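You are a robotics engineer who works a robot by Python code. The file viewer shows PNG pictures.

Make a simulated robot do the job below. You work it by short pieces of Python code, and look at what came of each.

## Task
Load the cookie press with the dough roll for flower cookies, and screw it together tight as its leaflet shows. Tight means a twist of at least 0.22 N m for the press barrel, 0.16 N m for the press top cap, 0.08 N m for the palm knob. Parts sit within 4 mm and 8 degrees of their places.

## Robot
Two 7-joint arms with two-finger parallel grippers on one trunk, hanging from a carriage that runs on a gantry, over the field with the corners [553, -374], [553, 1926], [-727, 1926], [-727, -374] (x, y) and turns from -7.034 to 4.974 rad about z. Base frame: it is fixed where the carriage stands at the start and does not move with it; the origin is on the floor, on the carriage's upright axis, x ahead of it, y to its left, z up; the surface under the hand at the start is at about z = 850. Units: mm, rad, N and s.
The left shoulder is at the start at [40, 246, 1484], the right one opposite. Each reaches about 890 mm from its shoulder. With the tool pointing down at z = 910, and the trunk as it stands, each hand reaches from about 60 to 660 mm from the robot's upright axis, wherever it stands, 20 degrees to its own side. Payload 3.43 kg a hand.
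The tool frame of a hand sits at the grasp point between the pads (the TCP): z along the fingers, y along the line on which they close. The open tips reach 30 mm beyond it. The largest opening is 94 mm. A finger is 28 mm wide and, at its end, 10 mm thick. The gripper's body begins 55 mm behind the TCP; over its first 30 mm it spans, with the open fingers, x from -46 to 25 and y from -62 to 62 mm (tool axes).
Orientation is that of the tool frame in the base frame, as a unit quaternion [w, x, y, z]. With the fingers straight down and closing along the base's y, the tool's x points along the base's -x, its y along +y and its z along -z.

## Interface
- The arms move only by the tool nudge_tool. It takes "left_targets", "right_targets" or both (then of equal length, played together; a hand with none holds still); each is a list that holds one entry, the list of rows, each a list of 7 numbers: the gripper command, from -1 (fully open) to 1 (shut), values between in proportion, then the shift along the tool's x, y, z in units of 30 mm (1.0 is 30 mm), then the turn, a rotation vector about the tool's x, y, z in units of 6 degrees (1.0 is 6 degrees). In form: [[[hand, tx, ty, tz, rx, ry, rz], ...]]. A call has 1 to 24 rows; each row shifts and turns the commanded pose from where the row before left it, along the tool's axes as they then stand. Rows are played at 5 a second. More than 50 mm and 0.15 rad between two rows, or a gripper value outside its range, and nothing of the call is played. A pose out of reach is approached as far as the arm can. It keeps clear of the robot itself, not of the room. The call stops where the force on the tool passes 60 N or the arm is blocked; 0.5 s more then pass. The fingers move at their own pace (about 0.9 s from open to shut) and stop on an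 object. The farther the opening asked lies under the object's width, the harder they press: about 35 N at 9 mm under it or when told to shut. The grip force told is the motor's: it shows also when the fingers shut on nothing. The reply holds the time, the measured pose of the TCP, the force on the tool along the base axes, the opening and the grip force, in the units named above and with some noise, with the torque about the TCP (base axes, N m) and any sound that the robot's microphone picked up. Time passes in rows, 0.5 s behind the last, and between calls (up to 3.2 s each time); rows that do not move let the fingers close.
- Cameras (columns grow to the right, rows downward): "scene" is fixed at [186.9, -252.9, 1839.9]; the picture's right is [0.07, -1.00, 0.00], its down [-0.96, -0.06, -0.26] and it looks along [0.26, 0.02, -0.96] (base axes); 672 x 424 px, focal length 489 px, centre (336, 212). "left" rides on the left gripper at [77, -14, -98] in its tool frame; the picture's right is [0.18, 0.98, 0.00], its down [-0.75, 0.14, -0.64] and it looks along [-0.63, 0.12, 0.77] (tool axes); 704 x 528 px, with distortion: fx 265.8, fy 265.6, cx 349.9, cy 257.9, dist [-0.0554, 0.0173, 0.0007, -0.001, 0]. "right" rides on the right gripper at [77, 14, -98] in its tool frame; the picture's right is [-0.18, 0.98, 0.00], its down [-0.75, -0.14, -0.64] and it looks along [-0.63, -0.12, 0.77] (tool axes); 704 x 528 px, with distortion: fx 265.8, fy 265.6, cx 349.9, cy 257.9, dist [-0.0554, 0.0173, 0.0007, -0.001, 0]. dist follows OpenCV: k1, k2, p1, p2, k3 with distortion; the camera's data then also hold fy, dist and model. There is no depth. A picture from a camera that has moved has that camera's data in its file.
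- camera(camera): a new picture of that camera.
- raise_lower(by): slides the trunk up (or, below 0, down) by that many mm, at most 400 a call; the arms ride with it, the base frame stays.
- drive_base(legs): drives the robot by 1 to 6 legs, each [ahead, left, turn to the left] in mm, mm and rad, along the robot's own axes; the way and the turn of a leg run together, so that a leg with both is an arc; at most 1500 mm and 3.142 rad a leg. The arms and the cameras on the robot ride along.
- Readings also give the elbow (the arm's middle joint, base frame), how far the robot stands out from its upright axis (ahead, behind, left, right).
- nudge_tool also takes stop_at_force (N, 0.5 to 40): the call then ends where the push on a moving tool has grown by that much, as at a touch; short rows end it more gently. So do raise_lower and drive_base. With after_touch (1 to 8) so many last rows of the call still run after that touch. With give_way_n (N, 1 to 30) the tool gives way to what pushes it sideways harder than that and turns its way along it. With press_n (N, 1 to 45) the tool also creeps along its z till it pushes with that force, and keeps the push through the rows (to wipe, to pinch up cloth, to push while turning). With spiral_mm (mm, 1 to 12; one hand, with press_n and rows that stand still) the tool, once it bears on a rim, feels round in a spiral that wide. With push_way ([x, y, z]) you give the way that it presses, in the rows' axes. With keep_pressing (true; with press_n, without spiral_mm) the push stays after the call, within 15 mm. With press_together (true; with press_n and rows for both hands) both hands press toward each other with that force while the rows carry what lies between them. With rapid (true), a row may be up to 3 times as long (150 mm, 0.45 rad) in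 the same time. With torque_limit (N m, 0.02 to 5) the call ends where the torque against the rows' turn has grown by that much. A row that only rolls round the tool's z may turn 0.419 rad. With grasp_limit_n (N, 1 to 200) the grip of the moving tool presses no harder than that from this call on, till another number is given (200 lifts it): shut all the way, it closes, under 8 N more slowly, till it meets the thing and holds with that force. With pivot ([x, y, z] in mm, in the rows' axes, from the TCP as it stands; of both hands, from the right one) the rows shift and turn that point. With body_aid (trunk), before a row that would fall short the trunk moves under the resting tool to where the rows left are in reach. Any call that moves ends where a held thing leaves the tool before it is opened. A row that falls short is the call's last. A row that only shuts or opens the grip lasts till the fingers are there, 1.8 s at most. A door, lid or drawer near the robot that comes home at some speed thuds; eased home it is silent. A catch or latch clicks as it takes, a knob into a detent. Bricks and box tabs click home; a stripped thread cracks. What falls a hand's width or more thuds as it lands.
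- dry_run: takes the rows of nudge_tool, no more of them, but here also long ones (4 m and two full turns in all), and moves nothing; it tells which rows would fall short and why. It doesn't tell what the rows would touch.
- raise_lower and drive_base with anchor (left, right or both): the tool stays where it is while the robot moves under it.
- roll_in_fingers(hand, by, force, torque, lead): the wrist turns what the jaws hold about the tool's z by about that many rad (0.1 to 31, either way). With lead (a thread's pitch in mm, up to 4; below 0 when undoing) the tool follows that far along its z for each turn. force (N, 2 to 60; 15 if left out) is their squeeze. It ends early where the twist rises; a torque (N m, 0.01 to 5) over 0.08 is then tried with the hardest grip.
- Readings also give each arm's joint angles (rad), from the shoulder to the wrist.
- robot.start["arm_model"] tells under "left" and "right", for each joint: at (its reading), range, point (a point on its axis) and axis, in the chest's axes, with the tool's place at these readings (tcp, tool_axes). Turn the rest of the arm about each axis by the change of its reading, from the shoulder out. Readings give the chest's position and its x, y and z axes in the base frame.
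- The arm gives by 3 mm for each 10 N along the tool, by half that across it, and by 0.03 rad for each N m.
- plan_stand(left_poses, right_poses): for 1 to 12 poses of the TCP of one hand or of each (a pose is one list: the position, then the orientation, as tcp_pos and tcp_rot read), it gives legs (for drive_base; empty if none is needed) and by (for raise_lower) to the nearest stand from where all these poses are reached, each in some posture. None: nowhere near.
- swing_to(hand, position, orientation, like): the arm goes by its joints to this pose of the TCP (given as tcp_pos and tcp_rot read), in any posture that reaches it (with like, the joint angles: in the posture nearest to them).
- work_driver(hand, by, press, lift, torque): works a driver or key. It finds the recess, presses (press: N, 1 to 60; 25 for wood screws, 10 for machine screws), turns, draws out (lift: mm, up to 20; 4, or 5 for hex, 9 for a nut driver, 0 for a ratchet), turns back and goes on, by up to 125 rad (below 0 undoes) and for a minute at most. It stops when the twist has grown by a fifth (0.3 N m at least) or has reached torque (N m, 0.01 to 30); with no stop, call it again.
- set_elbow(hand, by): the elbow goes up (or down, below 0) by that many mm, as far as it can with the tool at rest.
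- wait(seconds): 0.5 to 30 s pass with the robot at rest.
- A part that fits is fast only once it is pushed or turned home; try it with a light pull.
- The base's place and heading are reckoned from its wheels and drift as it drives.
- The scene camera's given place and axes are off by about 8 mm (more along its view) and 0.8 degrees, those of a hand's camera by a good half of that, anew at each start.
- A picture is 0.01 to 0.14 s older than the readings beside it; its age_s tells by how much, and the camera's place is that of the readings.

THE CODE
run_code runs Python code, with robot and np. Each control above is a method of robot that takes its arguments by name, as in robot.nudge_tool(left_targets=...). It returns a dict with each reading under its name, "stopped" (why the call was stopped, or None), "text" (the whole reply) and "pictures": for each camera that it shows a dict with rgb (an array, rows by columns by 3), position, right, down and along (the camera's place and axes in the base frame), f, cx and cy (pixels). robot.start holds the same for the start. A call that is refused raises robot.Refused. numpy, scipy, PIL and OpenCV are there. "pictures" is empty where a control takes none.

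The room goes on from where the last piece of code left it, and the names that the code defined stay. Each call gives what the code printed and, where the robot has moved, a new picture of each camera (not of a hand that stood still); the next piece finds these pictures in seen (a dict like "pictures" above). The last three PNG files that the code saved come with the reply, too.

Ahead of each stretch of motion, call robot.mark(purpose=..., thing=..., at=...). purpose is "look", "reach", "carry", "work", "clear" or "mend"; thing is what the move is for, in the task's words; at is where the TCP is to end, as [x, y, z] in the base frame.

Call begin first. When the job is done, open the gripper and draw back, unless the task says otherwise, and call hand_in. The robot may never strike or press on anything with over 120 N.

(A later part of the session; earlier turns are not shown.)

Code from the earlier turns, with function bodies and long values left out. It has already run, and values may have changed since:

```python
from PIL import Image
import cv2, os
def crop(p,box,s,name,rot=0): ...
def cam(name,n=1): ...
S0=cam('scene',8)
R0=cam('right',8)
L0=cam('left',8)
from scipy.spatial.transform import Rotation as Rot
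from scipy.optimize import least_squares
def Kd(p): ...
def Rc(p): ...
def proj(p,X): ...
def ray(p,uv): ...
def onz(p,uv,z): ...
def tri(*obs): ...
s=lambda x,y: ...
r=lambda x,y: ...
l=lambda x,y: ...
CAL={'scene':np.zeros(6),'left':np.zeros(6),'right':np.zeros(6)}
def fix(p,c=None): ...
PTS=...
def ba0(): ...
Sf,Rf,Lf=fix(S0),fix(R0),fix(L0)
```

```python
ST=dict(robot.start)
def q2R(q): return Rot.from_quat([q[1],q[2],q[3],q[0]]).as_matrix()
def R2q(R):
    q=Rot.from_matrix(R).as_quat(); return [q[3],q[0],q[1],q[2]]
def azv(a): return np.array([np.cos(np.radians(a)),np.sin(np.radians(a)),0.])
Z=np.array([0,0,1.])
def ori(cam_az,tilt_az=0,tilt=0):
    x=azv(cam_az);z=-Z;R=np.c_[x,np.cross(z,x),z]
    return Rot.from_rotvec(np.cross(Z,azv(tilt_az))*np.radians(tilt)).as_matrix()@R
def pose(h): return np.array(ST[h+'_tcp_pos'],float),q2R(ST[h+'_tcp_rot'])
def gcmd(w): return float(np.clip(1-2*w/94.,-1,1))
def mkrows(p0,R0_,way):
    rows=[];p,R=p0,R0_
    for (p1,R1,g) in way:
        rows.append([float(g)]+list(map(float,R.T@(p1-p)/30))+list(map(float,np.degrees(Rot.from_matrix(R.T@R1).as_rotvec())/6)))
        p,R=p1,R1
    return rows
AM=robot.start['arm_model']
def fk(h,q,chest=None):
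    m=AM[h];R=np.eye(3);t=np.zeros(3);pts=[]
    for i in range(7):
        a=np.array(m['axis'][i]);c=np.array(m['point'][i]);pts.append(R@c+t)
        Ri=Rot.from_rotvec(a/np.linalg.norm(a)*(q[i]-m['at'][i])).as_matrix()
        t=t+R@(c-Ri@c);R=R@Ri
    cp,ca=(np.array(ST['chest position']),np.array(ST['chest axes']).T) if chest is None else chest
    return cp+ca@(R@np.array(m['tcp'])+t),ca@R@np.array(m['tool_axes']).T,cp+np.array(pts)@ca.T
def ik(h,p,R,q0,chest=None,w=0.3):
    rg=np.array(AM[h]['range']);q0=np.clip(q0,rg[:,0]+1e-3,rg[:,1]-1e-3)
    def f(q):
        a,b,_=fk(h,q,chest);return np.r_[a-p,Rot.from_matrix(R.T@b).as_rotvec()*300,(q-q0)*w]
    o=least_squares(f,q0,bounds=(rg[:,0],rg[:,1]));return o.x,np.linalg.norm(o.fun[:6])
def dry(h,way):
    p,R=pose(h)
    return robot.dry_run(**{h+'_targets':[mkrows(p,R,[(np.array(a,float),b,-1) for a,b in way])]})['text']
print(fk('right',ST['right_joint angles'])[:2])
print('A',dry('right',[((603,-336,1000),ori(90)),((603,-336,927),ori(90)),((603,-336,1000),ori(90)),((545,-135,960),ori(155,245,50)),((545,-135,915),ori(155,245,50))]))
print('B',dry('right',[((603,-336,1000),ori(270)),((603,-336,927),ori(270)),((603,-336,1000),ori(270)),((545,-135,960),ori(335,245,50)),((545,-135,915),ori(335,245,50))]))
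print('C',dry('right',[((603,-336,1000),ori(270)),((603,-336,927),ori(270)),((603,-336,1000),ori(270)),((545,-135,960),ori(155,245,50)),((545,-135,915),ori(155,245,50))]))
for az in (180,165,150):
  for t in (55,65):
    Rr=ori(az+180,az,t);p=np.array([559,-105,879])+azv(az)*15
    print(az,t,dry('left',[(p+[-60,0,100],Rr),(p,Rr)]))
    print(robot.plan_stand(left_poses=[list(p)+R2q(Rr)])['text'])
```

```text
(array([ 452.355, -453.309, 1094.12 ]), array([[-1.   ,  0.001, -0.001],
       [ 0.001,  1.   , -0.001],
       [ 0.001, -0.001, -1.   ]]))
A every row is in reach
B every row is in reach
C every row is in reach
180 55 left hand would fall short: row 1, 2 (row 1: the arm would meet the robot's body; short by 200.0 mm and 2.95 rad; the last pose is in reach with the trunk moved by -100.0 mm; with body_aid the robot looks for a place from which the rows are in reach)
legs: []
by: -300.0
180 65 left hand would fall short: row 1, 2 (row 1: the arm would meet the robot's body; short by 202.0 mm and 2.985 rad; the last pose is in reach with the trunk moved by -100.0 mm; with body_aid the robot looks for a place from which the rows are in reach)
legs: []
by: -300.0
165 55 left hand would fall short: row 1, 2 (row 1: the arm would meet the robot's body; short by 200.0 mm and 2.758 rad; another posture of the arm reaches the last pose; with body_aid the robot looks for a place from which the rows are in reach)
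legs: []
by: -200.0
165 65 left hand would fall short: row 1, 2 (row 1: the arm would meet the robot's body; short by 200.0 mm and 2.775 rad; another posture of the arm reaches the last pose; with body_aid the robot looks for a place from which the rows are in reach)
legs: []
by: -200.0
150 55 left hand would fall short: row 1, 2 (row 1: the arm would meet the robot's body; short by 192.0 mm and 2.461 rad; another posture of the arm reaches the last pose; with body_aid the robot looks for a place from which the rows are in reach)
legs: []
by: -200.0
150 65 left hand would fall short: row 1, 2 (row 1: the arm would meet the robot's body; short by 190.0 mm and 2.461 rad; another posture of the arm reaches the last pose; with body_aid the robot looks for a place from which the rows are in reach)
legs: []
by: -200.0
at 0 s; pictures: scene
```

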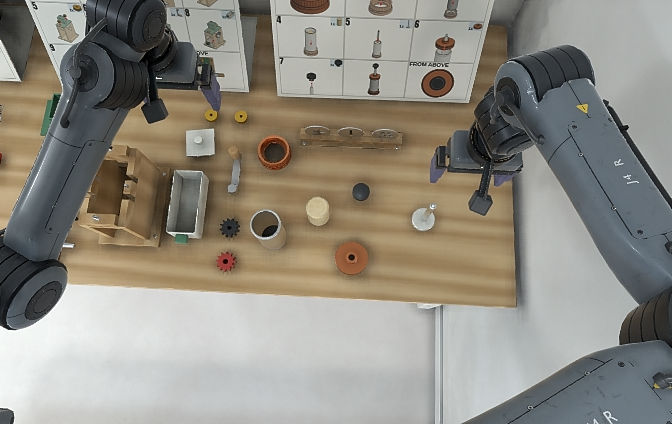

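```python
def chest(dx=0,dy=0,dz=0,th=0): return (np.array([dx,dy,1483.4+dz]),Rot.from_euler('z',th).as_matrix())
def best(h,p,R,ch,n=8):
    rg=np.array(AM[h]['range']);mid=rg.mean(1);half=(rg[:,1]-rg[:,0])/2;out=[]
    rs=np.random.RandomState(0)
    for i in range(n):
        def f(q):
            a,b,_=fk(h,q,ch);return np.r_[a-p,Rot.from_matrix(R.T@b).as_rotvec()*300,2*((q-mid)/half)**3]
        o=least_squares(f,mid+half*rs.uniform(-.7,.7,7),bounds=(rg[:,0],rg[:,1]),max_nfev=60)
        out.append((o.cost,np.linalg.norm(o.fun[:6]),o.x))
    return min(out,key=lambda a:a[0])
import time;t0=time.time()
for ch in [(0,0,0),(0,0,-100),(0,-150,-100),(0,-150,0)]:
    c=chest(*ch);print(ch)
    for az,t,z in [(170,65,879),(160,65,879),(160,90,1010)]:
        Rr=ori(az+180,az,t);p=np.array([559,-105,z])+azv(az)*15
        co,e,q=best('left',p,Rr,c,4);pts=fk('left',q,c)[2]
        print(' L',az,t,round(e,1),q,pts[3].round(),pts[4].round(),pts[5].round())
    for p in [(559,-105,970),(559,-105,1110),(380,-116,955),(341,-280,885)]:
        co,e,q=best('right',np.array(p),ori(250),c,4);pts=fk('right',q,c)[2]
        print(' R',p,round(e,1),q,pts[3].round(),pts[4].round())
print(time.time()-t0)
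```

```text
(0, 0, 0)
 L 170 65 0.3 [ 0.664 -0.341 -2.341  0.304  0.29  -0.72  -1.138] [ 215.  112. 1224.] [ 339.  -19. 1004.] [375. -72. 959.]
 L 160 65 0.1 [ 0.576 -0.23  -1.864  0.375  0.557 -0.352 -1.781] [ 208.  140. 1208.] [327.   7. 985.] [383. -41. 959.]
 L 160 90 0.0 [ 0.482 -0.065 -1.551  0.805  0.98  -0.101 -2.328] [ 196.  193. 1186.] [ 295.   -3. 1005.] [ 366.  -35. 1010.]
 R (559, -105, 970) 0.0 [ 1.226  0.138 -1.819  0.844 -1.127 -0.067  1.083] [ 357. -263. 1361.] [ 562. -109. 1238.]
 R (559, -105, 1110) 0.0 [ 1.631  0.232 -2.058  1.275 -1.131  0.19   1.42 ] [ 376. -297. 1489.] [ 546.  -98. 1377.]
 R (380, -116, 955) 0.0 [ 1.166  0.452 -1.893  1.651 -1.093 -0.401  1.511] [ 328. -367. 1349.] [ 408. -128. 1217.]
 R (341, -280, 885) 0.0 [ 0.684  0.87  -1.464  1.624 -0.95  -0.555  0.889] [ 196. -485. 1298.] [ 362. -315. 1141.]
(0, 0, -100)
 L 170 65 0.0 [ 0.703 -0.014 -1.794  1.022  0.696 -0.837 -2.028] [ 254.  211. 1121.] [326. -11. 958.] [375. -72. 959.]
 L 160 65 0.0 [ 0.703  0.087 -1.739  1.121  0.589 -0.67  -2.08 ] [ 256.  245. 1121.] [336.  21. 964.] [383. -41. 959.]
 L 160 90 0.0 [ 0.612  0.12  -1.612  1.299  1.011 -0.387 -2.515] [ 234.  256. 1104.] [304.   6. 986.] [ 366.  -35. 1010.]
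 R (559, -105, 970) 0.0 [ 1.522  0.218 -2.014  1.188 -1.13   0.12   1.356] [ 376. -292. 1354.] [ 551. -100. 1238.]
 R (559, -105, 1110) 0.0 [ 1.887  0.239 -2.136  1.409 -1.135  0.38   1.515] [ 364. -301. 1472.] [ 532.  -94. 1373.]
 R (380, -116, 955) 0.0 [ 1.512  0.451 -2.045  1.914 -1.112 -0.213  1.775] [ 356. -369. 1351.] [ 396. -118. 1221.]
 R (341, -280, 885) 0.0 [ 1.083  0.982 -1.758  1.929 -1.084 -0.451  1.209] [ 226. -511. 1278.] [ 367. -302. 1145.]
(0, -150, -100)
 L 170 65 0.0 [ 0.646  0.396 -1.684  1.382  0.738 -0.712 -2.153] [ 233.  198. 1122.] [318. -19. 959.] [375. -73. 959.]
 L 160 65 0.0 [ 0.651  0.481 -1.642  1.426  0.577 -0.54  -2.144] [ 229.  225. 1132.] [329.  15. 968.] [383. -41. 959.]
 L 160 90 0.0 [ 0.523  0.521 -1.474  1.611  0.905 -0.264 -2.488] [ 197.  238. 1117.] [300.   3. 994.] [ 366.  -35. 1010.]
 R (559, -105, 970) 0.0 [ 1.457 -0.233 -2.047  0.726 -1.179  0.252  1.385] [ 360. -291. 1332.] [ 542.  -95. 1236.]
 R (559, -105, 1110) 0.0 [ 1.832 -0.168 -2.132  1.052 -1.153  0.517  1.606] [ 363. -313. 1452.] [ 522.  -93. 1368.]
 R (380, -116, 955) 0.0 [ 1.497  0.014 -2.012  1.625 -1.133 -0.097  1.956] [ 377. -373. 1345.] [ 388. -116. 1223.]
 R (341, -280, 885) 0.0 [ 1.248  0.519 -1.966  1.869 -1.108 -0.426  1.655] [ 329. -539. 1274.] [ 372. -288. 1146.]
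(0, -150, 0)
 L 170 65 0.0 [ 0.512  0.184 -1.628  0.887  0.704 -0.435 -2.035] [ 205.  127. 1187.] [310. -31. 976.] [375. -72. 959.]
 L 160 65 0.0 [ 0.532  0.265 -1.619  0.944  0.601 -0.277 -2.063] [ 209.  155. 1194.] [322.   1. 982.] [383. -41. 959.]
 L 160 90 0.0 [ 0.423  0.354 -1.443  1.208  0.915 -0.029 -2.357] [ 178.  184. 1185.] [ 294.   -7. 1008.] [ 366.  -35. 1010.]
 R (559, -105, 970) 0.0 [ 0.778 -0.262 -0.482  0.55  -0.642 -1.297 -0.077] [ 287. -295. 1272.] [ 528. -173. 1181.]
 R (559, -105, 1110) 0.0 [ 1.569 -0.198 -2.071  0.861 -1.177  0.316  1.472] [ 367. -303. 1468.] [ 537.  -94. 1374.]
 R (380, -116, 955) 0.0 [ 1.157  0.024 -1.895  1.342 -1.153 -0.329  1.666] [ 347. -375. 1338.] [ 404. -122. 1219.]
 R (341, -280, 885) 0.0 [ 0.834  0.512 -1.665  1.55  -1.046 -0.615  1.249] [ 268. -535. 1273.] [ 376. -308. 1139.]
7.806873798370361
at 0 s; pictures: none, as the robot has not moved
```

```python
from scipy.spatial.transform import Slerp
from scipy.interpolate import CubicSpline, PchipInterpolator
GR={'left':-1.,'right':-1.}
def upd(o,show=True,hands=('left','right')):
    for k,v in o.items():
        if k not in('pictures',): ST[k]=v
    if show:
        print('stopped:',o.get('stopped'))
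        for h in hands:
            R=q2R(ST[h+'_tcp_rot'])
            print(h,ST[h+'_tcp_pos'],'az %.1f'%(np.degrees(np.arctan2(R[1,0],R[0,0]))%360),'z',R[:,2],'F',ST[h+'_ft_force'],'M',ST[h+'_moment'],'open',ST[h+'_opening'],'grip',ST[h+'_grasp_force'],'q',ST[h+'_joint angles'])
        known=set(robot.start.keys())
        for k,v in o.items():
            if k not in known: print('  ',k,':',v)
    return o
def path(p0,R0_,g0,way,v=40,w=0.13,n=None):
    Ps=[p0]+[np.array(a[0],float) for a in way];Rs=[R0_]+[a[1] for a in way]
    Gs=[g0]
    for a in way: Gs.append(a[2] if len(a)>2 else Gs[-1])
    d=[max(np.linalg.norm(Ps[i+1]-Ps[i])/v,Rot.from_matrix(Rs[i].T@Rs[i+1]).magnitude()/w,1e-3) for i in range(len(way))]
    T=np.r_[0,np.cumsum(d)]
    if n is None: n=int(np.ceil(T[-1]))+(1 if T[-1]>2 else 0)
    st=np.ones(n)
    if n>2: st[0]=st[-1]=.5
    u=np.clip(np.cumsum(st)/st.sum()*T[-1],0,T[-1])
    pp=PchipInterpolator(T,np.array(Ps))(u);rr=Slerp(T,Rot.from_matrix(np.array(Rs)))(u).as_matrix()
    return [(pp[i],rr[i],float(np.interp(u[i],T,Gs))) for i in range(n)]
def go(h,way,v=40,w=0.13,check=True,**kw):
    p,R=pose(h);wp=path(p,R,GR[h],way,v,w);rows=mkrows(p,R,wp)
    assert len(rows)<=24,len(rows)
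    if check:
        t=robot.dry_run(**{h+'_targets':[rows]})['text']
        assert 'every row' in t,t
    o=robot.nudge_tool(**{h+'_targets':[rows]},**kw);GR[h]=wp[-1][2]
    return upd(o,hands=(h,))
def grip(h,g,**kw):
    o=robot.nudge_tool(**{h+'_targets':[[[g,0,0,0,0,0,0]]]},**kw);GR[h]=g
    return upd(o,hands=(h,))
def snap(name,n=4):
    p=cam(name,n);p['name']=name
    if name!='scene': p['tcp'],p['R']=pose(name);p['open']=ST[name+'_opening']
    return p
for p,h in((R0,'right'),(L0,'left')): p['tcp'],p['R']=pose(h);p['open']=94.
robot.mark(purpose='reach',thing='flower disc',at=[603,-336,927])
o=go('right',[((603,-336,1080),ori(270),gcmd(40))])
R1=snap('right');print(R1['R'].T@(R1['position']-R1['tcp']))
```

```text
stopped: None
right [602.9, -334.5, 1080.0] az 269.8 z [-0.004  0.004 -1.   ] F [0.0, -0.1, 0.4] M [-0.03, -0.03, -0.03] open 39.0 grip 0.1 q [1.433, 0.56, -1.815, 0.942, -1.246, 0.091, 0.414]
   right joints allow a turn about the tool's z of : [2.793, -3.84]
[  77.318   14.905 -100.066]
at 4 s; pictures: scene, right
```

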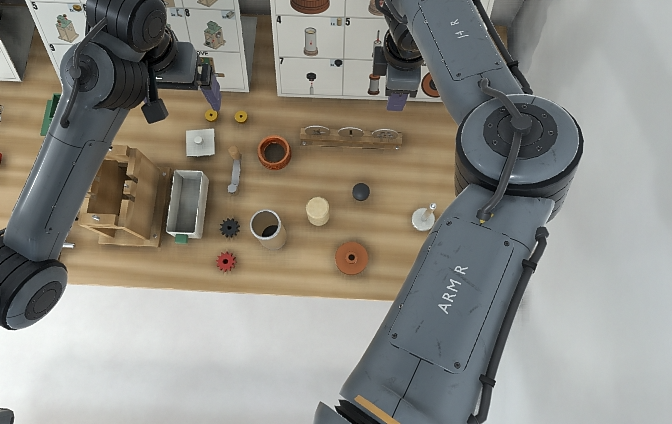

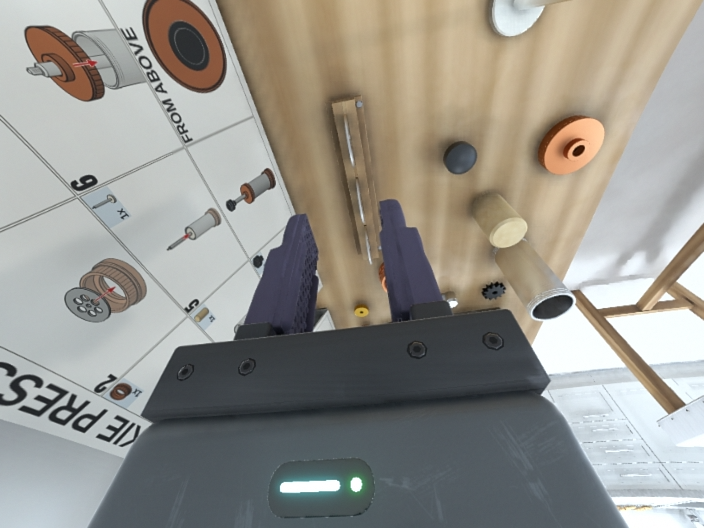

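```python
print(o['text'])
print(fk('right',ST['right_joint angles'])[:2], R1['position'], seen['right']['position'])
def view(p,target,fov_mm,name=None,N=900,up=Z):
    # virtual pinhole view aimed at target
    a=np.array(target,float)-p['position'];D=np.linalg.norm(a);a/=D
    rt=np.cross(a,up);rt/=np.linalg.norm(rt);dn=np.cross(a,rt)
    f=N*D/fov_mm
    u,v=np.meshgrid(np.arange(N),np.arange(N))
    X=p['position']+(a+((u-N/2)/f)[...,None]*rt+((v-N/2)/f)[...,None]*dn).reshape(-1,3)*D
    m=proj(p,X).reshape(N,N,2).astype(np.float32)
    im=cv2.remap(p['rgb'],m[...,0],m[...,1],cv2.INTER_CUBIC)
    q=dict(position=p['position'],right=rt,down=dn,along=a,f=f,cx=N/2,cy=N/2,rgb=im)
    if name: Image.fromarray(im).save(name)
    return q
v=view(fix(R1),(770,-330,1050),480,'a.png',1100)
v=view(fix(R1),(400,-160,900),200,'b.png')
v=view(fix(R1),(410,-285,865),230,'c.png')
```

```text
time: 3.6
left_tcp_pos: [536.2, 6.5, 1153.0]
left_tcp_rot: [0.001, 0.0, 1.0, 0.0]
left_ft_force: [-1.1, -0.5, -0.2]
left_moment: [-0.02, -0.03, -0.01]
left_opening: 94.1
left_grasp_force: 0.1
left_joint angles: [0.532, -0.234, -0.398, 1.435, 0.03, -2.011, 0.429]
left_elbow: [233.5, 156.5, 1217.1]
right_tcp_pos: [602.9, -334.5, 1080.0]
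right_tcp_rot: [0.0, -0.706, 0.708, 0.003]
right_ft_force: [0.0, -0.1, 0.4]
right_moment: [-0.03, -0.03, -0.03]
right_opening: 39.0
right_grasp_force: 0.1
right_joint angles: [1.433, 0.56, -1.815, 0.942, -1.246, 0.091, 0.414]
right_elbow: [339.9, -402.9, 1435.9]
right joints allow a turn about the tool's z of: [2.793, -3.84]
trunk travel left (down, up): [-637.0, 144.0]
robot x, y, heading: [3.2, -0.6, -0.0]
stands out: [654.0, 94.0, 315.0, 474.0]
chest position: [-0.3, 0.3, 1483.4]
chest axes: [[1.0, 0.0, 0.0], [0.0, 1.0, 0.0], [0.0, 0.0, 1.0]]
(array([ 602.584, -335.008, 1078.795]), array([[-0.003, -1.   , -0.002],
       [-1.   ,  0.003,  0.002],
       [-0.002,  0.002, -1.   ]])) [ 588.2 -412.2 1179.8] [ 588.2 -412.2 1179.8]
at 4 s; pictures: a.png, b.png, c.png
```

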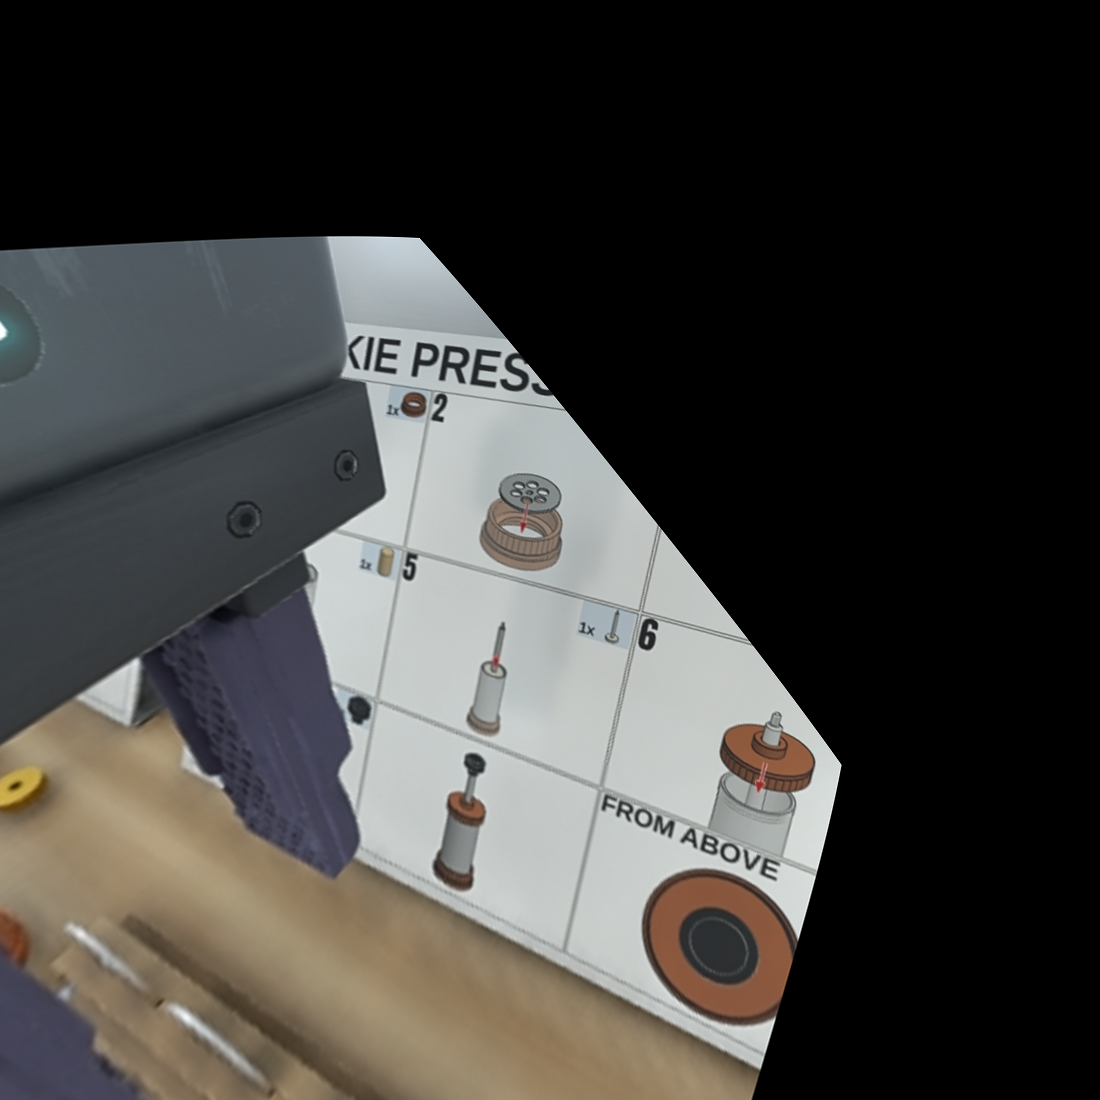

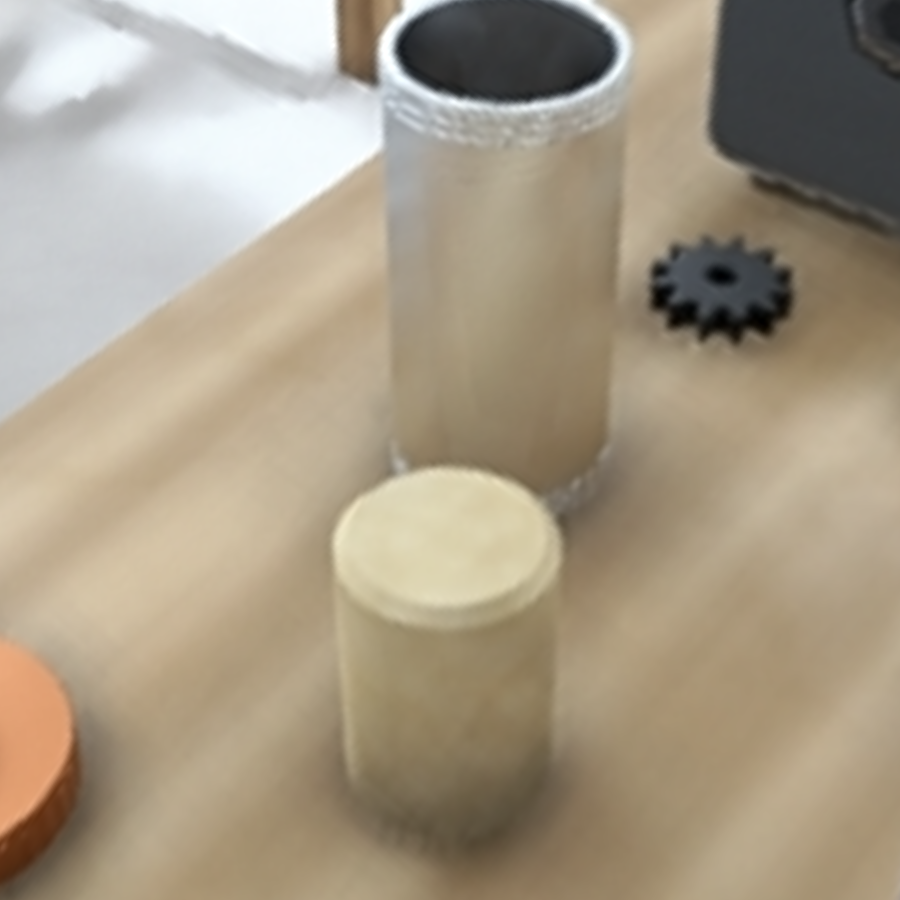

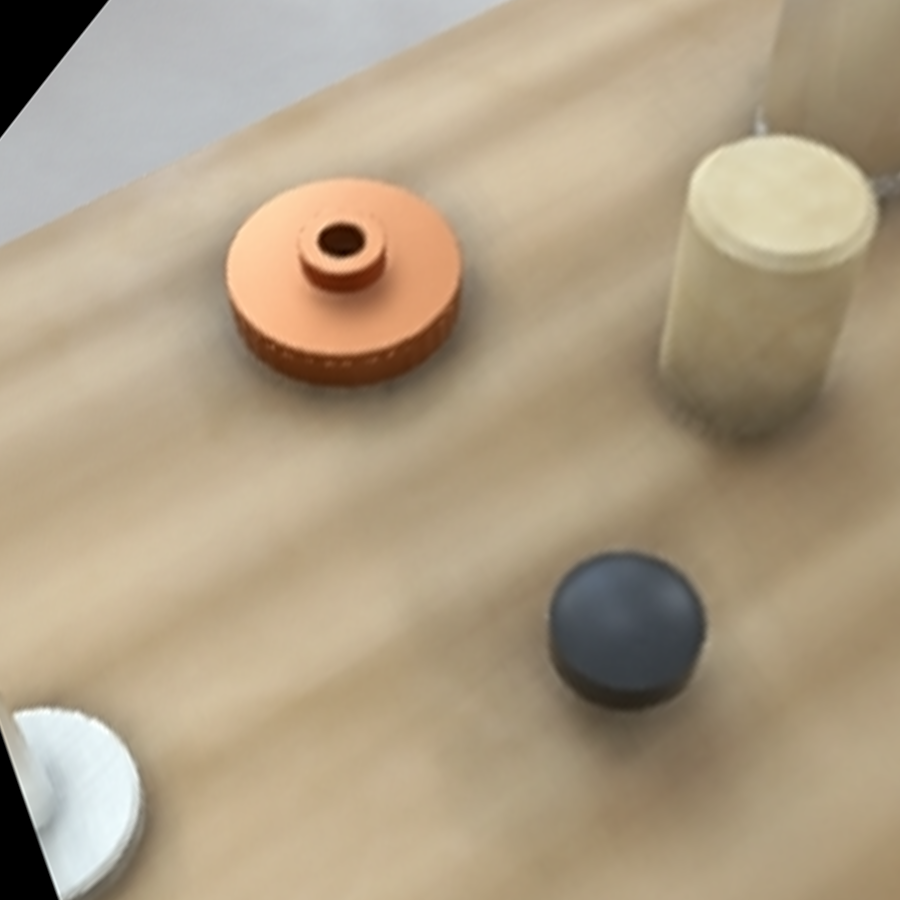

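```python
o=upd(robot.raise_lower(by=-100))
R2=snap('right');L2=snap('left');S2=snap('scene')
for p in (R2,L2): print(p['R'].T@(p['position']-p['tcp']), Rc(p)@p['R'])
for p in (R0,R1,L0): print(p['R'].T@(p['position']-p['tcp']), Rc(p)@p['R'])
print(ST['chest position'])
```

```text
stopped: None
left [537.4, 5.7, 1053.3] az 180.0 z [ 0.002 -0.002 -1.   ] F [0.4, -0.3, 0.1] M [-0.04, 0.04, 0.01] open 94.1 grip 0.1 q [0.532, -0.236, -0.396, 1.435, 0.026, -2.011, 0.433]
right [603.8, -335.4, 981.4] az 269.8 z [-0.004  0.004 -1.   ] F [-0.8, 1.1, -0.3] M [-0.01, -0.01, 0.01] open 39.0 grip 0.0 q [1.442, 0.56, -1.834, 0.949, -1.237, 0.103, 0.424]
[ 76.327  15.3   -98.16 ] [[-0.185  0.983  0.003]
 [-0.755 -0.141 -0.64 ]
 [-0.629 -0.121  0.768]]
[ 77.603 -12.497 -98.531] [[ 0.185  0.983  0.   ]
 [-0.754  0.142 -0.641]
 [-0.63   0.118  0.768]]
[ 77.5  14.4 -98.6] [[-0.186  0.983  0.001]
 [-0.755 -0.142 -0.641]
 [-0.629 -0.12   0.768]]
[  77.318   14.905 -100.066] [[-0.185  0.983  0.002]
 [-0.755 -0.141 -0.64 ]
 [-0.629 -0.12   0.768]]
[ 76.504 -14.1   -97.853] [[ 0.183  0.983  0.001]
 [-0.754  0.141 -0.642]
 [-0.631  0.117  0.767]]
[0.9, 0.6, 1384.4]
at 5 s; pictures: scene, right, left
```

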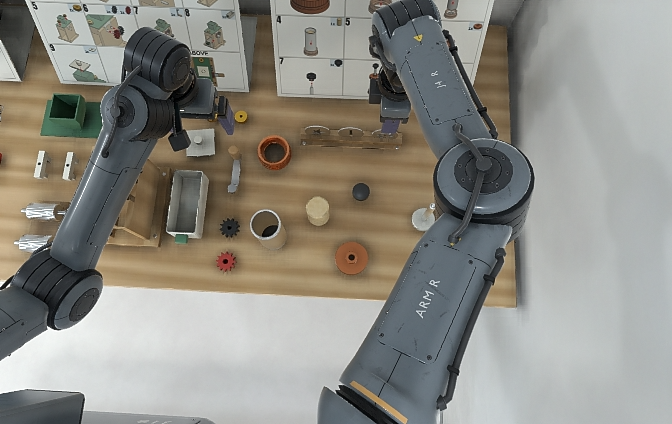

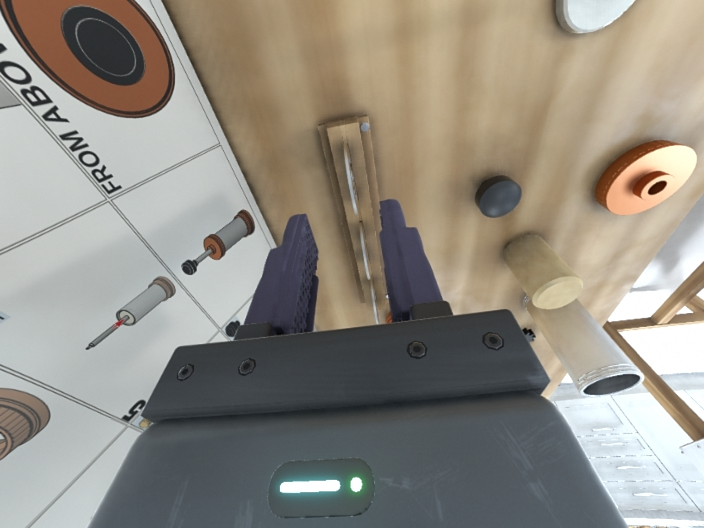

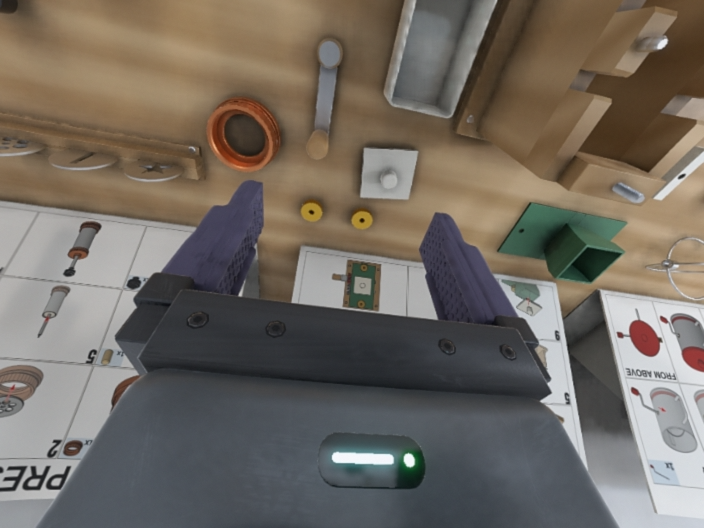

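```python
from PIL import ImageDraw
def montage(items,name,half=14,sc=8,cols=6):
    W=(2*half+1)*sc;rows=(len(items)+cols-1)//cols
    M=Image.new('RGB',(W*cols,W*rows));d=ImageDraw.Draw(M)
    for i,(lab,p,uv) in enumerate(items):
        u,v=int(round(uv[0])),int(round(uv[1]))
        im=Image.fromarray(p['rgb']).crop((u-half,v-half,u+half+1,v+half+1)).resize((W,W),Image.BICUBIC)
        x0,y0=(i%cols)*W,(i//cols)*W;M.paste(im,(x0,y0))
        x,y=x0+(uv[0]-u+half+.5)*sc,y0+(uv[1]-v+half+.5)*sc
        d.line([x-7,y,x+7,y],fill='lime');d.line([x,y-7,x,y+7],fill='lime');d.text((x0+2,y0+2),'%s %.1f %.1f'%(lab,uv[0],uv[1]),fill='red')
    M.save(name)
def dark(p,uv,rad=3):
    g=p['rgb'].astype(float).mean(2);uv=np.array(uv,float)
    for it in range(4):
        yy,xx=np.mgrid[0:g.shape[0],0:g.shape[1]];m=(xx-uv[0])**2+(yy-uv[1])**2<=rad**2
        val=g[m];w=np.clip((np.percentile(val,80)+val.min())/2-val,0,None)
        uv=np.array([(xx[m]*w).sum(),(yy[m]*w).sum()])/w.sum()
    return uv
PIC=dict(S0=S0,R0=R0,L0=L0,R1=R1,R2=R2,L2=L2)
OB={'screwL':dict(S0=s(371,166),R0=r(555,277),L0=l(478,262),L2=(193.5,149.5)),
'screwR':dict(S0=s(835,189),R0=r(1121,193),L0=l(1245,398),R1=(359.5,104),R2=(365,127)),
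'y1':dict(S0=dark(S0,s(55,31)),R0=dark(R0,r(199,201)),L0=dark(L0,l(10,1)),L2=dark(L2,(311,211)),R1=dark(R1,(361,311),2.5)),
'y2':dict(S0=dark(S0,(211,115)),R0=dark(R0,r(3,227)),L0=dark(L0,(359.3,186.8)),L2=dark(L2,(361.5,219))),
'caphole':dict(S0=dark(S0,s(608,736),5),R1=dark(R1,(578,150),8),R2=dark(R2,(657,187),12)),
'g69':dict(S0=(411.7,62.2),R1=(185.5,146.3),R2=(109.5,199),L0=(70.5,229),L2=(2,273)),
'g9b':dict(S0=(404,97),R1=(252.5,117.5),R2=(219,143),L0=(94.5,181),L2=(38,212)),
'g8b':dict(S0=(342,95),L0=(179.5,194),L2=(146,226.5)),
'gear':dict(S0=dark(S0,(229,227),3),R1=dark(R1,(494,291),3))}
del OB['y2']['R0']
montage([(n+' '+k,PIC[k],uv) for n in OB for k,uv in OB[n].items()],'a.png',cols=7)
```

```text
at 5 s; pictures: a.png
```

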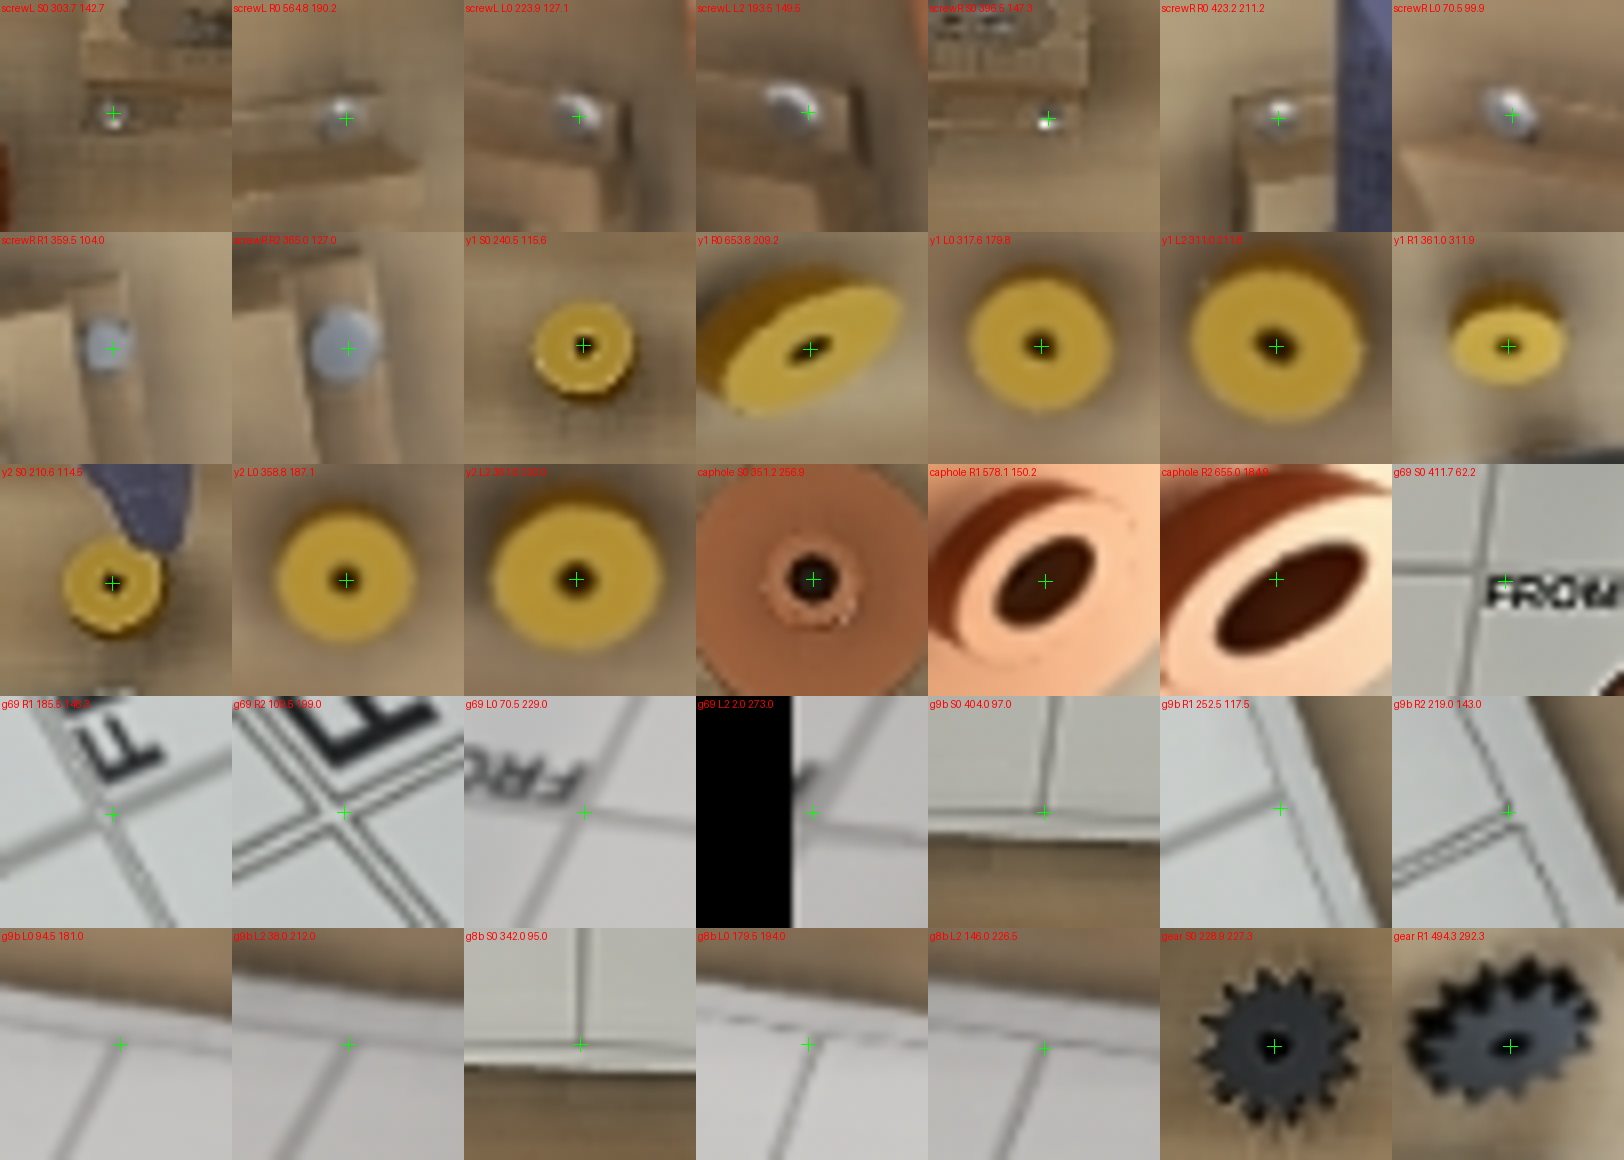

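```python
OB['screwL']['L2']=(191.5,149.2);OB['screwR']['R1']=(358.6,103.6);OB['screwR']['R2']=(364.5,126.5)
OB['caphole']['R2']=(656.5,187.3)
OB['g69']=dict(S0=(408.4,61.1),R1=(184.4,146.1),R2=(108.3,199.2),L0=(70.0,229.3))
OB['g9b']=dict(S0=(403.8,97.1),R1=(252.9,115.4),R2=(219.7,143.9),L0=(94.1,180.2),L2=(38.2,211.6))
OB['g8b']=dict(S0=(342,95),L0=(181.2,192.9),L2=(146.2,225.8))
CIR={}   # name: dict(c,r,n, edges={pic:uv array})
DP={}
def fx(k):
    q=fix(PIC[k])
    return fix(q,DP[k]) if k in DP else q
def circ(c,r,n,a):
    n=np.array(n,float);e1=np.array([1.,0,0]) if abs(n[0])<.9 else np.array([0,1.,0]);e1=e1-n*(e1@n);e1/=np.linalg.norm(e1);e2=np.cross(n,e1)
    return np.array(c)+r*(np.cos(a)[:,None]*e1+np.sin(a)[:,None]*e2)
def ba(extra=None,sp=0.4):
    names=list(OB);cn=[n for n in CIR if CIR[n].get('edges')];hp=[k for k in PIC if PIC[k]['name']!='scene']
    X0=np.concatenate([tri(*[(fx(k),uv) for k,uv in OB[n].items()])[0] for n in names])
    C0=np.concatenate([np.r_[CIR[n]['c'],CIR[n]['r']] for n in cn]) if cn else np.zeros(0)
    a=18;b=a+6*len(hp);c_=b+len(X0)
    def f(x):
        cal={'scene':x[:6],'left':x[6:12],'right':x[12:18]};D=dict(zip(hp,x[a:b].reshape(-1,6)))
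        F={}
        for k,p in PIC.items():
            q=fix(p,cal[p['name']]);F[k]=fix(q,D[k]) if k in D else q
        X=dict(zip(names,x[b:c_].reshape(-1,3)));C=dict(zip(cn,x[c_:].reshape(-1,4)));res=[]
        for n in names:
            for k,uv in OB[n].items(): res.append((proj(F[k],X[n])[0]-uv)/0.4)
        for n in cn:
            for k,(ang,uv,nr) in CIR[n]['edges'].items():
                res.append(((proj(F[k],circ(C[n][:3],C[n][3],CIR[n]['n'],ang))-uv)*nr).sum(1)/0.8)
        res+= [x[:6]/[6,6,10,.6,.6,.6],x[6:12]/[3,3,4,.35,.35,.35],x[12:18]/[3,3,4,.35,.35,.35]]
        res+= [D[k]/[sp,sp,sp,.06,.06,.06] for k in hp]
        res.append([(X['screwL'][2]-X['screwR'][2])/.3,(X['y1'][2]-X['y2'][2])/.3,(X['g9b'][2]-X['g8b'][2])/.3])
        if extra: res.append(extra(X,C))
        return np.concatenate(res)
    o=least_squares(f,np.r_[CAL['scene'],CAL['left'],CAL['right'],np.concatenate([DP.get(k,np.zeros(6)) for k in hp]),X0,C0],loss='soft_l1',max_nfev=25);x=o.x
    CAL.update({'scene':x[:6],'left':x[6:12],'right':x[12:18]});DP.update(zip(hp,x[a:b].reshape(-1,6)))
    for n,v in zip(cn,x[c_:].reshape(-1,4)): CIR[n]['c']=v[:3];CIR[n]['r']=v[3]
    global XP;XP=dict(zip(names,x[b:c_].reshape(-1,3)))
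    return o
def report(o):
    print('cost',o.cost,len(o.fun));print(CAL);print(DP);print(XP)
    for n,c in CIR.items(): print(n,np.array(c['c']).round(1),round(c['r'],2))
o=ba();report(o)
```

```text
cost 16.221835200837415 119
{'scene': array([ 2.595,  0.407,  3.721, -1.022,  0.071,  1.024]), 'left': array([ 0.63 ,  3.785, -2.427, -0.07 , -0.008,  0.288]), 'right': array([-0.741, -3.945, -4.368,  0.036,  0.625,  0.383])}
{'R0': array([ 0.196,  0.167,  0.004, -0.027,  0.03 ,  0.009]), 'L0': array([ 0.242, -0.157, -0.033,  0.03 ,  0.063, -0.001]), 'R1': array([-0.107, -0.221,  0.358,  0.021, -0.025, -0.027]), 'R2': array([-0.055, -0.022, -0.462,  0.006,  0.006,  0.025]), 'L2': array([-0.22 ,  0.235, -0.009, -0.032, -0.064,  0.007])}
{'screwL': array([ 584.795, -162.934,  855.919]), 'screwR': array([ 583.585, -363.123,  855.979]), 'y1': array([636.841, -23.489, 864.292]), 'y2': array([637.242,  41.443, 864.279]), 'caphole': array([ 339.763, -274.889,  875.689]), 'g69': array([ 741.882, -374.383,  937.593]), 'g9b': array([ 698.069, -374.947,  862.953]), 'g8b': array([ 697.275, -240.199,  862.932]), 'gear': array([391.229, -23.078, 861.599])}
at 5 s; pictures: none, as the robot has not moved
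```

```python
def ov(p,box,sc,lines=[],pts=[],name=None,grid=0):
    im=Image.fromarray(p['rgb']).crop(box);im=im.resize((im.width*sc,im.height*sc),Image.BICUBIC);d=ImageDraw.Draw(im)
    T=lambda uv:[((u-box[0]+.5)*sc,(v-box[1]+.5)*sc) for u,v in np.atleast_2d(uv)]
    for L in lines: d.line(T(L),fill='lime')
    for L in pts:
        for x,y in T(L): d.ellipse([x-2,y-2,x+2,y+2],fill='red')
    if grid:
        for u in range(-(-box[0]//grid)*grid,box[2],grid): x=(u-box[0]+.5)*sc;d.line([x,0,x,8],fill='yellow');d.text((x+2,8),str(u),fill='yellow')
        for v in range(-(-box[1]//grid)*grid,box[3],grid): y=(v-box[1]+.5)*sc;d.line([0,y,8,y],fill='yellow');d.text((10,y-4),str(v),fill='yellow')
    if name: im.save(name)
    return im
def side(ims,name,cols=None):
    cols=cols or len(ims);W=max(i.width for i in ims);H=max(i.height for i in ims)
    M=Image.new('RGB',(W*cols,H*((len(ims)+cols-1)//cols)))
    for k,i in enumerate(ims): M.paste(i,((k%cols)*W,(k//cols)*H))
    M.save(name)
def bright(p,g=.6):
    q=dict(p);q['rgb']=(255*(p['rgb']/255.)**g).astype(np.uint8);return q
ims=[]
for k,boxes in [('R0',[(225,210,285,280),(415,180,475,250)]),('R2',[(270,200,330,270),(365,190,425,260)]),('L0',[(215,170,275,240),(410,200,470,270)])]:
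    p=fx(k);ls=[]
    for sg in (-1,1):
        y=sg*p['open']/2
        ls.append(proj(p,p['tcp']+np.array([[14,y,0],[14,y,30],[0,y,30],[0,y,27],[0,y,30],[-14,y,30],[-14,y,0]])@p['R'].T))
    for b in boxes: ims.append(ov(bright(p),b,8,ls,grid=10))
side([ims[i] for i in (0,2,4,1,3,5)],'a.png',3)
```

```text
at 5 s; pictures: a.png
```

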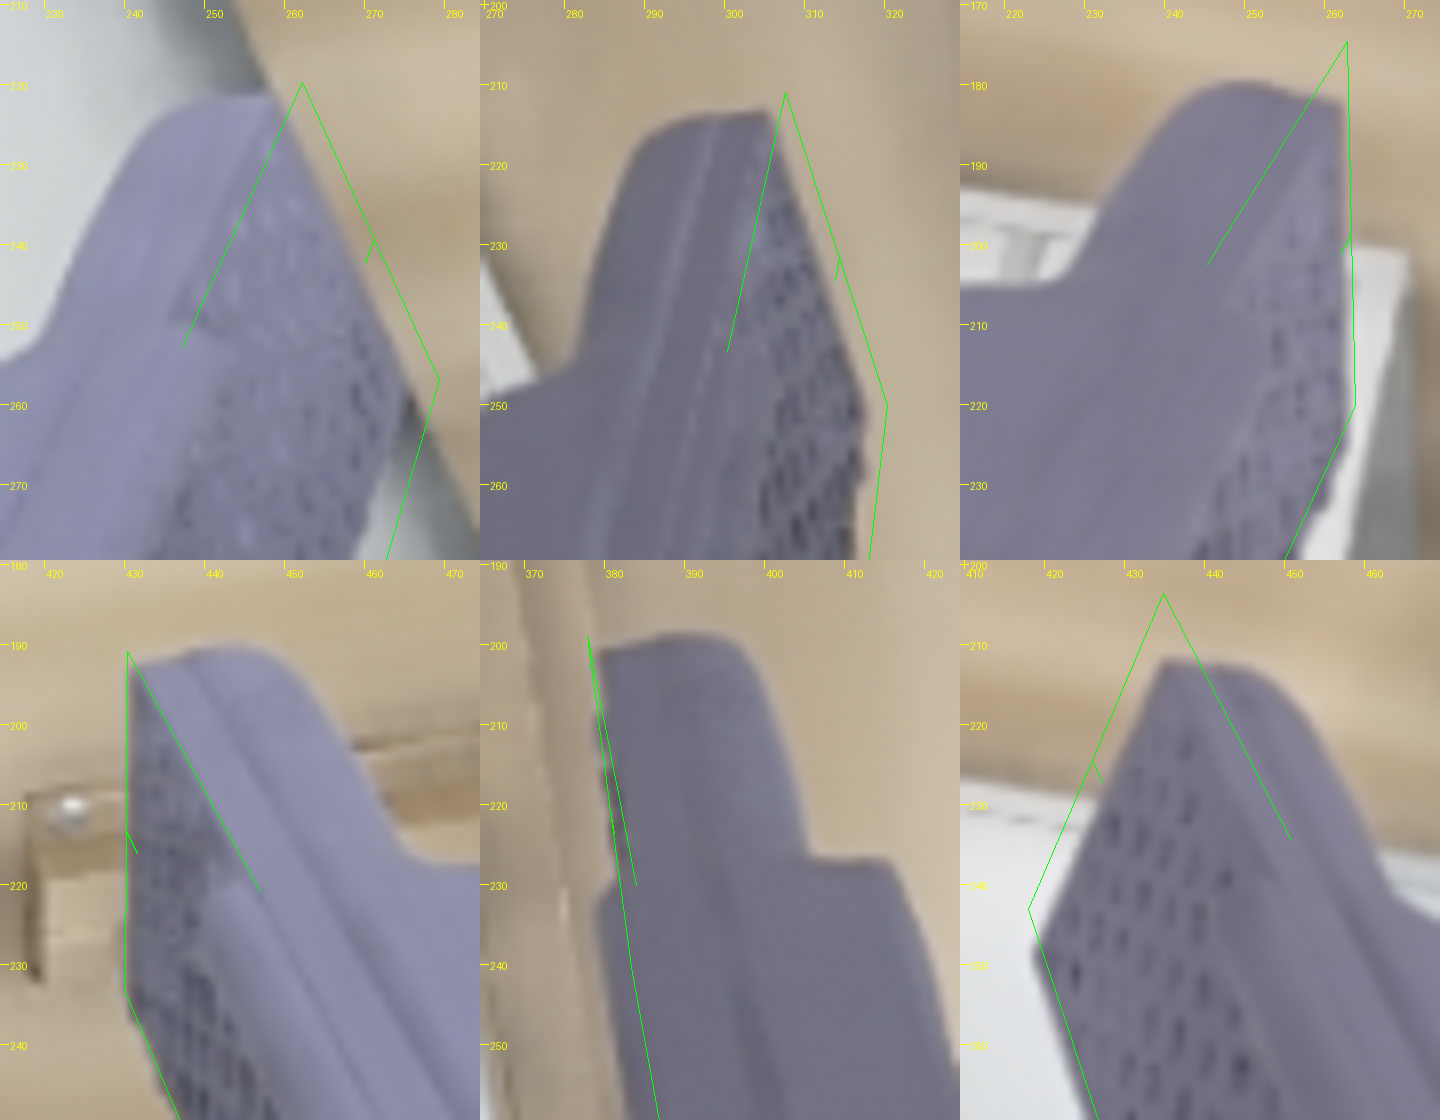

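```python
TIP=[('right',94.2,-1,1,(258.5,221.0),.5),('right',94.2,-1,-1,(275.4,257.6),1),('right',94.2,1,1,(430.75,192.75),.5),('right',94.2,1,-1,(430.5,236.4),1.5),
('right',39,-1,1,(305.75,213.1),.5),('right',39,-1,-1,(317.9,250.75),1),('right',39,1,1,(378.6,200.9),.5),
('left',94.1,-1,1,(262.5,182),.5),('left',94.1,-1,-1,(263.1,224.5),1.5),('left',94.1,1,1,(434.75,211.75),.5),('left',94.1,1,-1,(418.5,248.9),1)]
TC={}
for h,ps,sg in (('right',(R0,R1,R2),1),('left',(L0,L2),-1)):
    M=np.mean([Rc(p)@p['R'] for p in ps],0);q={k:ps[0][k] for k in('f','fy','cx','cy','dist','name')}
    q['right'],q['down'],q['along']=M;q['position']=np.array([77,14.*sg,-98.4]);TC[h]=q
def ba(extra=None,sp=0.5):
    names=list(OB);cn=[n for n in CIR if CIR[n].get('edges')];hp=[k for k in PIC if PIC[k]['name']!='scene']
    X0=np.concatenate([tri(*[(fx(k),uv) for k,uv in OB[n].items()])[0] for n in names])
    C0=np.concatenate([np.r_[CIR[n]['c'],CIR[n]['r']] for n in cn]) if cn else np.zeros(0)
    a=21;b=a+6*len(hp);c_=b+len(X0)
    def f(x):
        cal={'scene':x[:6],'left':x[6:12],'right':x[12:18]};D=dict(zip(hp,x[a:b].reshape(-1,6)))
        F={}
        for k,p in PIC.items():
            q=fix(p,cal[p['name']]);F[k]=fix(q,D[k]) if k in D else q
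        X=dict(zip(names,x[b:c_].reshape(-1,3)));C=dict(zip(cn,x[c_:].reshape(-1,4)));res=[]
        for k in PIC:
            ns=[n for n in names if k in OB[n]]
            if ns: res.append(((proj(F[k],[X[n] for n in ns])-np.array([OB[n][k] for n in ns]))/0.4).ravel())
            ns=[n for n in cn if k in CIR[n]['edges']]
            if ns:
                E=[CIR[n]['edges'][k] for n in ns]
                Pw=np.vstack([circ(C[n][:3],C[n][3],CIR[n]['n'],e[0]) for n,e in zip(ns,E)])
                res.append(((proj(F[k],Pw)-np.vstack([e[1] for e in E]))*np.vstack([e[2] for e in E])).sum(1)/0.8)
        T={h:fix(TC[h],cal[h]) for h in TC}
        for h,op,sy,sx,uv,sg in TIP: res.append((proj(T[h],[sx*(14+x[18]),sy*(op/2+x[19]),30+x[20]])[0]-uv)/sg)
        res+= [x[:6]/[6,6,10,.6,.6,.6],x[6:12]/[3,3,4,.35,.35,.35],x[12:18]/[3,3,4,.35,.35,.35],x[18:21]/[.7,.6,.4]]
        res+= [D[k]/[sp,sp,sp,.06,.06,.06] for k in hp]
        res.append([(X['screwL'][2]-X['screwR'][2])/.3,(X['y1'][2]-X['y2'][2])/.3,(X['g9b'][2]-X['g8b'][2])/.3])
        if extra: res.append(extra(X,C))
        return np.concatenate(res)
    o=least_squares(f,np.r_[CAL['scene'],CAL['left'],CAL['right'],0,0,0,np.concatenate([DP.get(k,np.zeros(6)) for k in hp]),X0,C0],loss='soft_l1',max_nfev=15);x=o.x
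    CAL.update({'scene':x[:6],'left':x[6:12],'right':x[12:18],'tip':x[18:21]});DP.update(zip(hp,x[a:b].reshape(-1,6)))
    for n,v in zip(cn,x[c_:].reshape(-1,4)): CIR[n]['c']=v[:3];CIR[n]['r']=v[3]
    global XP;XP=dict(zip(names,x[b:c_].reshape(-1,3)))
    return o
o=ba();report(o)
print('ring',tri((fx('S0'),s(219,202)),(fx('R0'),r(291,358)),(fx('L0'),l(280,316))))
print('flower',tri((fx('S0'),s(773,125)),(fx('L0'),l(1183,293))))
print('barrel',tri((fx('S0'),s(177,572)),(fx('R1'),(552,305)),(fx('R2'),(611,382))))
print('dough',tri((fx('S0'),s(437,485)),(fx('R0'),r(328,776)),(fx('R1'),(508,233))))
print('piston',tri((fx('S0'),s(967,546)),(fx('R0'),r(1330,632))))
print('rod',tri((fx('S0'),s(1015,481)),(fx('R0'),r(1291,528))))
print('knob',tri((fx('S0'),s(655,408)),(fx('R0'),r(851,522)),(fx('R1'),(461,158))))
```

```text
cost 14.850373126280648 144
{'scene': array([ 2.337,  0.456,  3.534, -1.119,  0.115,  0.785]), 'left': array([ 0.734,  0.085, -3.618, -0.177,  0.093,  0.031]), 'right': array([ 1.154, -4.687, -3.642,  0.032,  0.612,  0.086]), 'tip': array([-0.4  ,  0.69 , -0.077])}
{'R0': array([ 0.203,  0.248, -0.014, -0.024,  0.023,  0.01 ]), 'L0': array([ 0.405, -0.148, -0.038,  0.019,  0.059,  0.002]), 'R1': array([-0.081, -0.259,  0.457,  0.021, -0.016, -0.019]), 'R2': array([-0.177,  0.082, -0.62 , -0.001, -0.004,  0.023]), 'L2': array([-0.297,  0.5  , -0.006, -0.036, -0.053,  0.01 ])}
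{'screwL': array([ 582.622, -162.957,  855.685]), 'screwR': array([ 582.458, -363.114,  855.618]), 'y1': array([634.323, -23.509, 863.186]), 'y2': array([634.414,  41.451, 863.173]), 'caphole': array([ 338.519, -275.866,  874.113]), 'g69': array([ 740.414, -373.673,  937.346]), 'g9b': array([ 696.845, -374.468,  862.687]), 'g8b': array([ 695.445, -239.792,  862.651]), 'gear': array([388.91 , -23.58 , 859.668])}
ring (array([ 554.6, -102.6,  876.2]), [[-0.2, 0.2], [0.0, -0.3], [-0.3, 0.6]])
flower (array([ 597. , -332.5,  885.7]), [[-0.0, 0.3], [0.0, 0.5]])
barrel (array([ 375.4, -114.9,  967.4]), [[0.4, 0.4], [-0.1, 0.3], [-0.8, 0.3]])
dough (array([ 426.3, -204. ,  918.9]), [[-0.0, 0.1], [-1.0, 0.4], [0.1, 0.4]])
piston (array([ 427.4, -419.9,  858.6]), [[0.1, 0.2], [0.1, 0.3]])
rod (array([ 429.1, -419.9,  961.6]), [[-0.0, -0.5], [-0.2, -1.3]])
knob (array([ 475.1, -289.2,  874.1]), [[0.2, 0.2], [-0.0, -0.0], [-0.3, 0.4]])
at 5 s; pictures: none, as the robot has not moved
```

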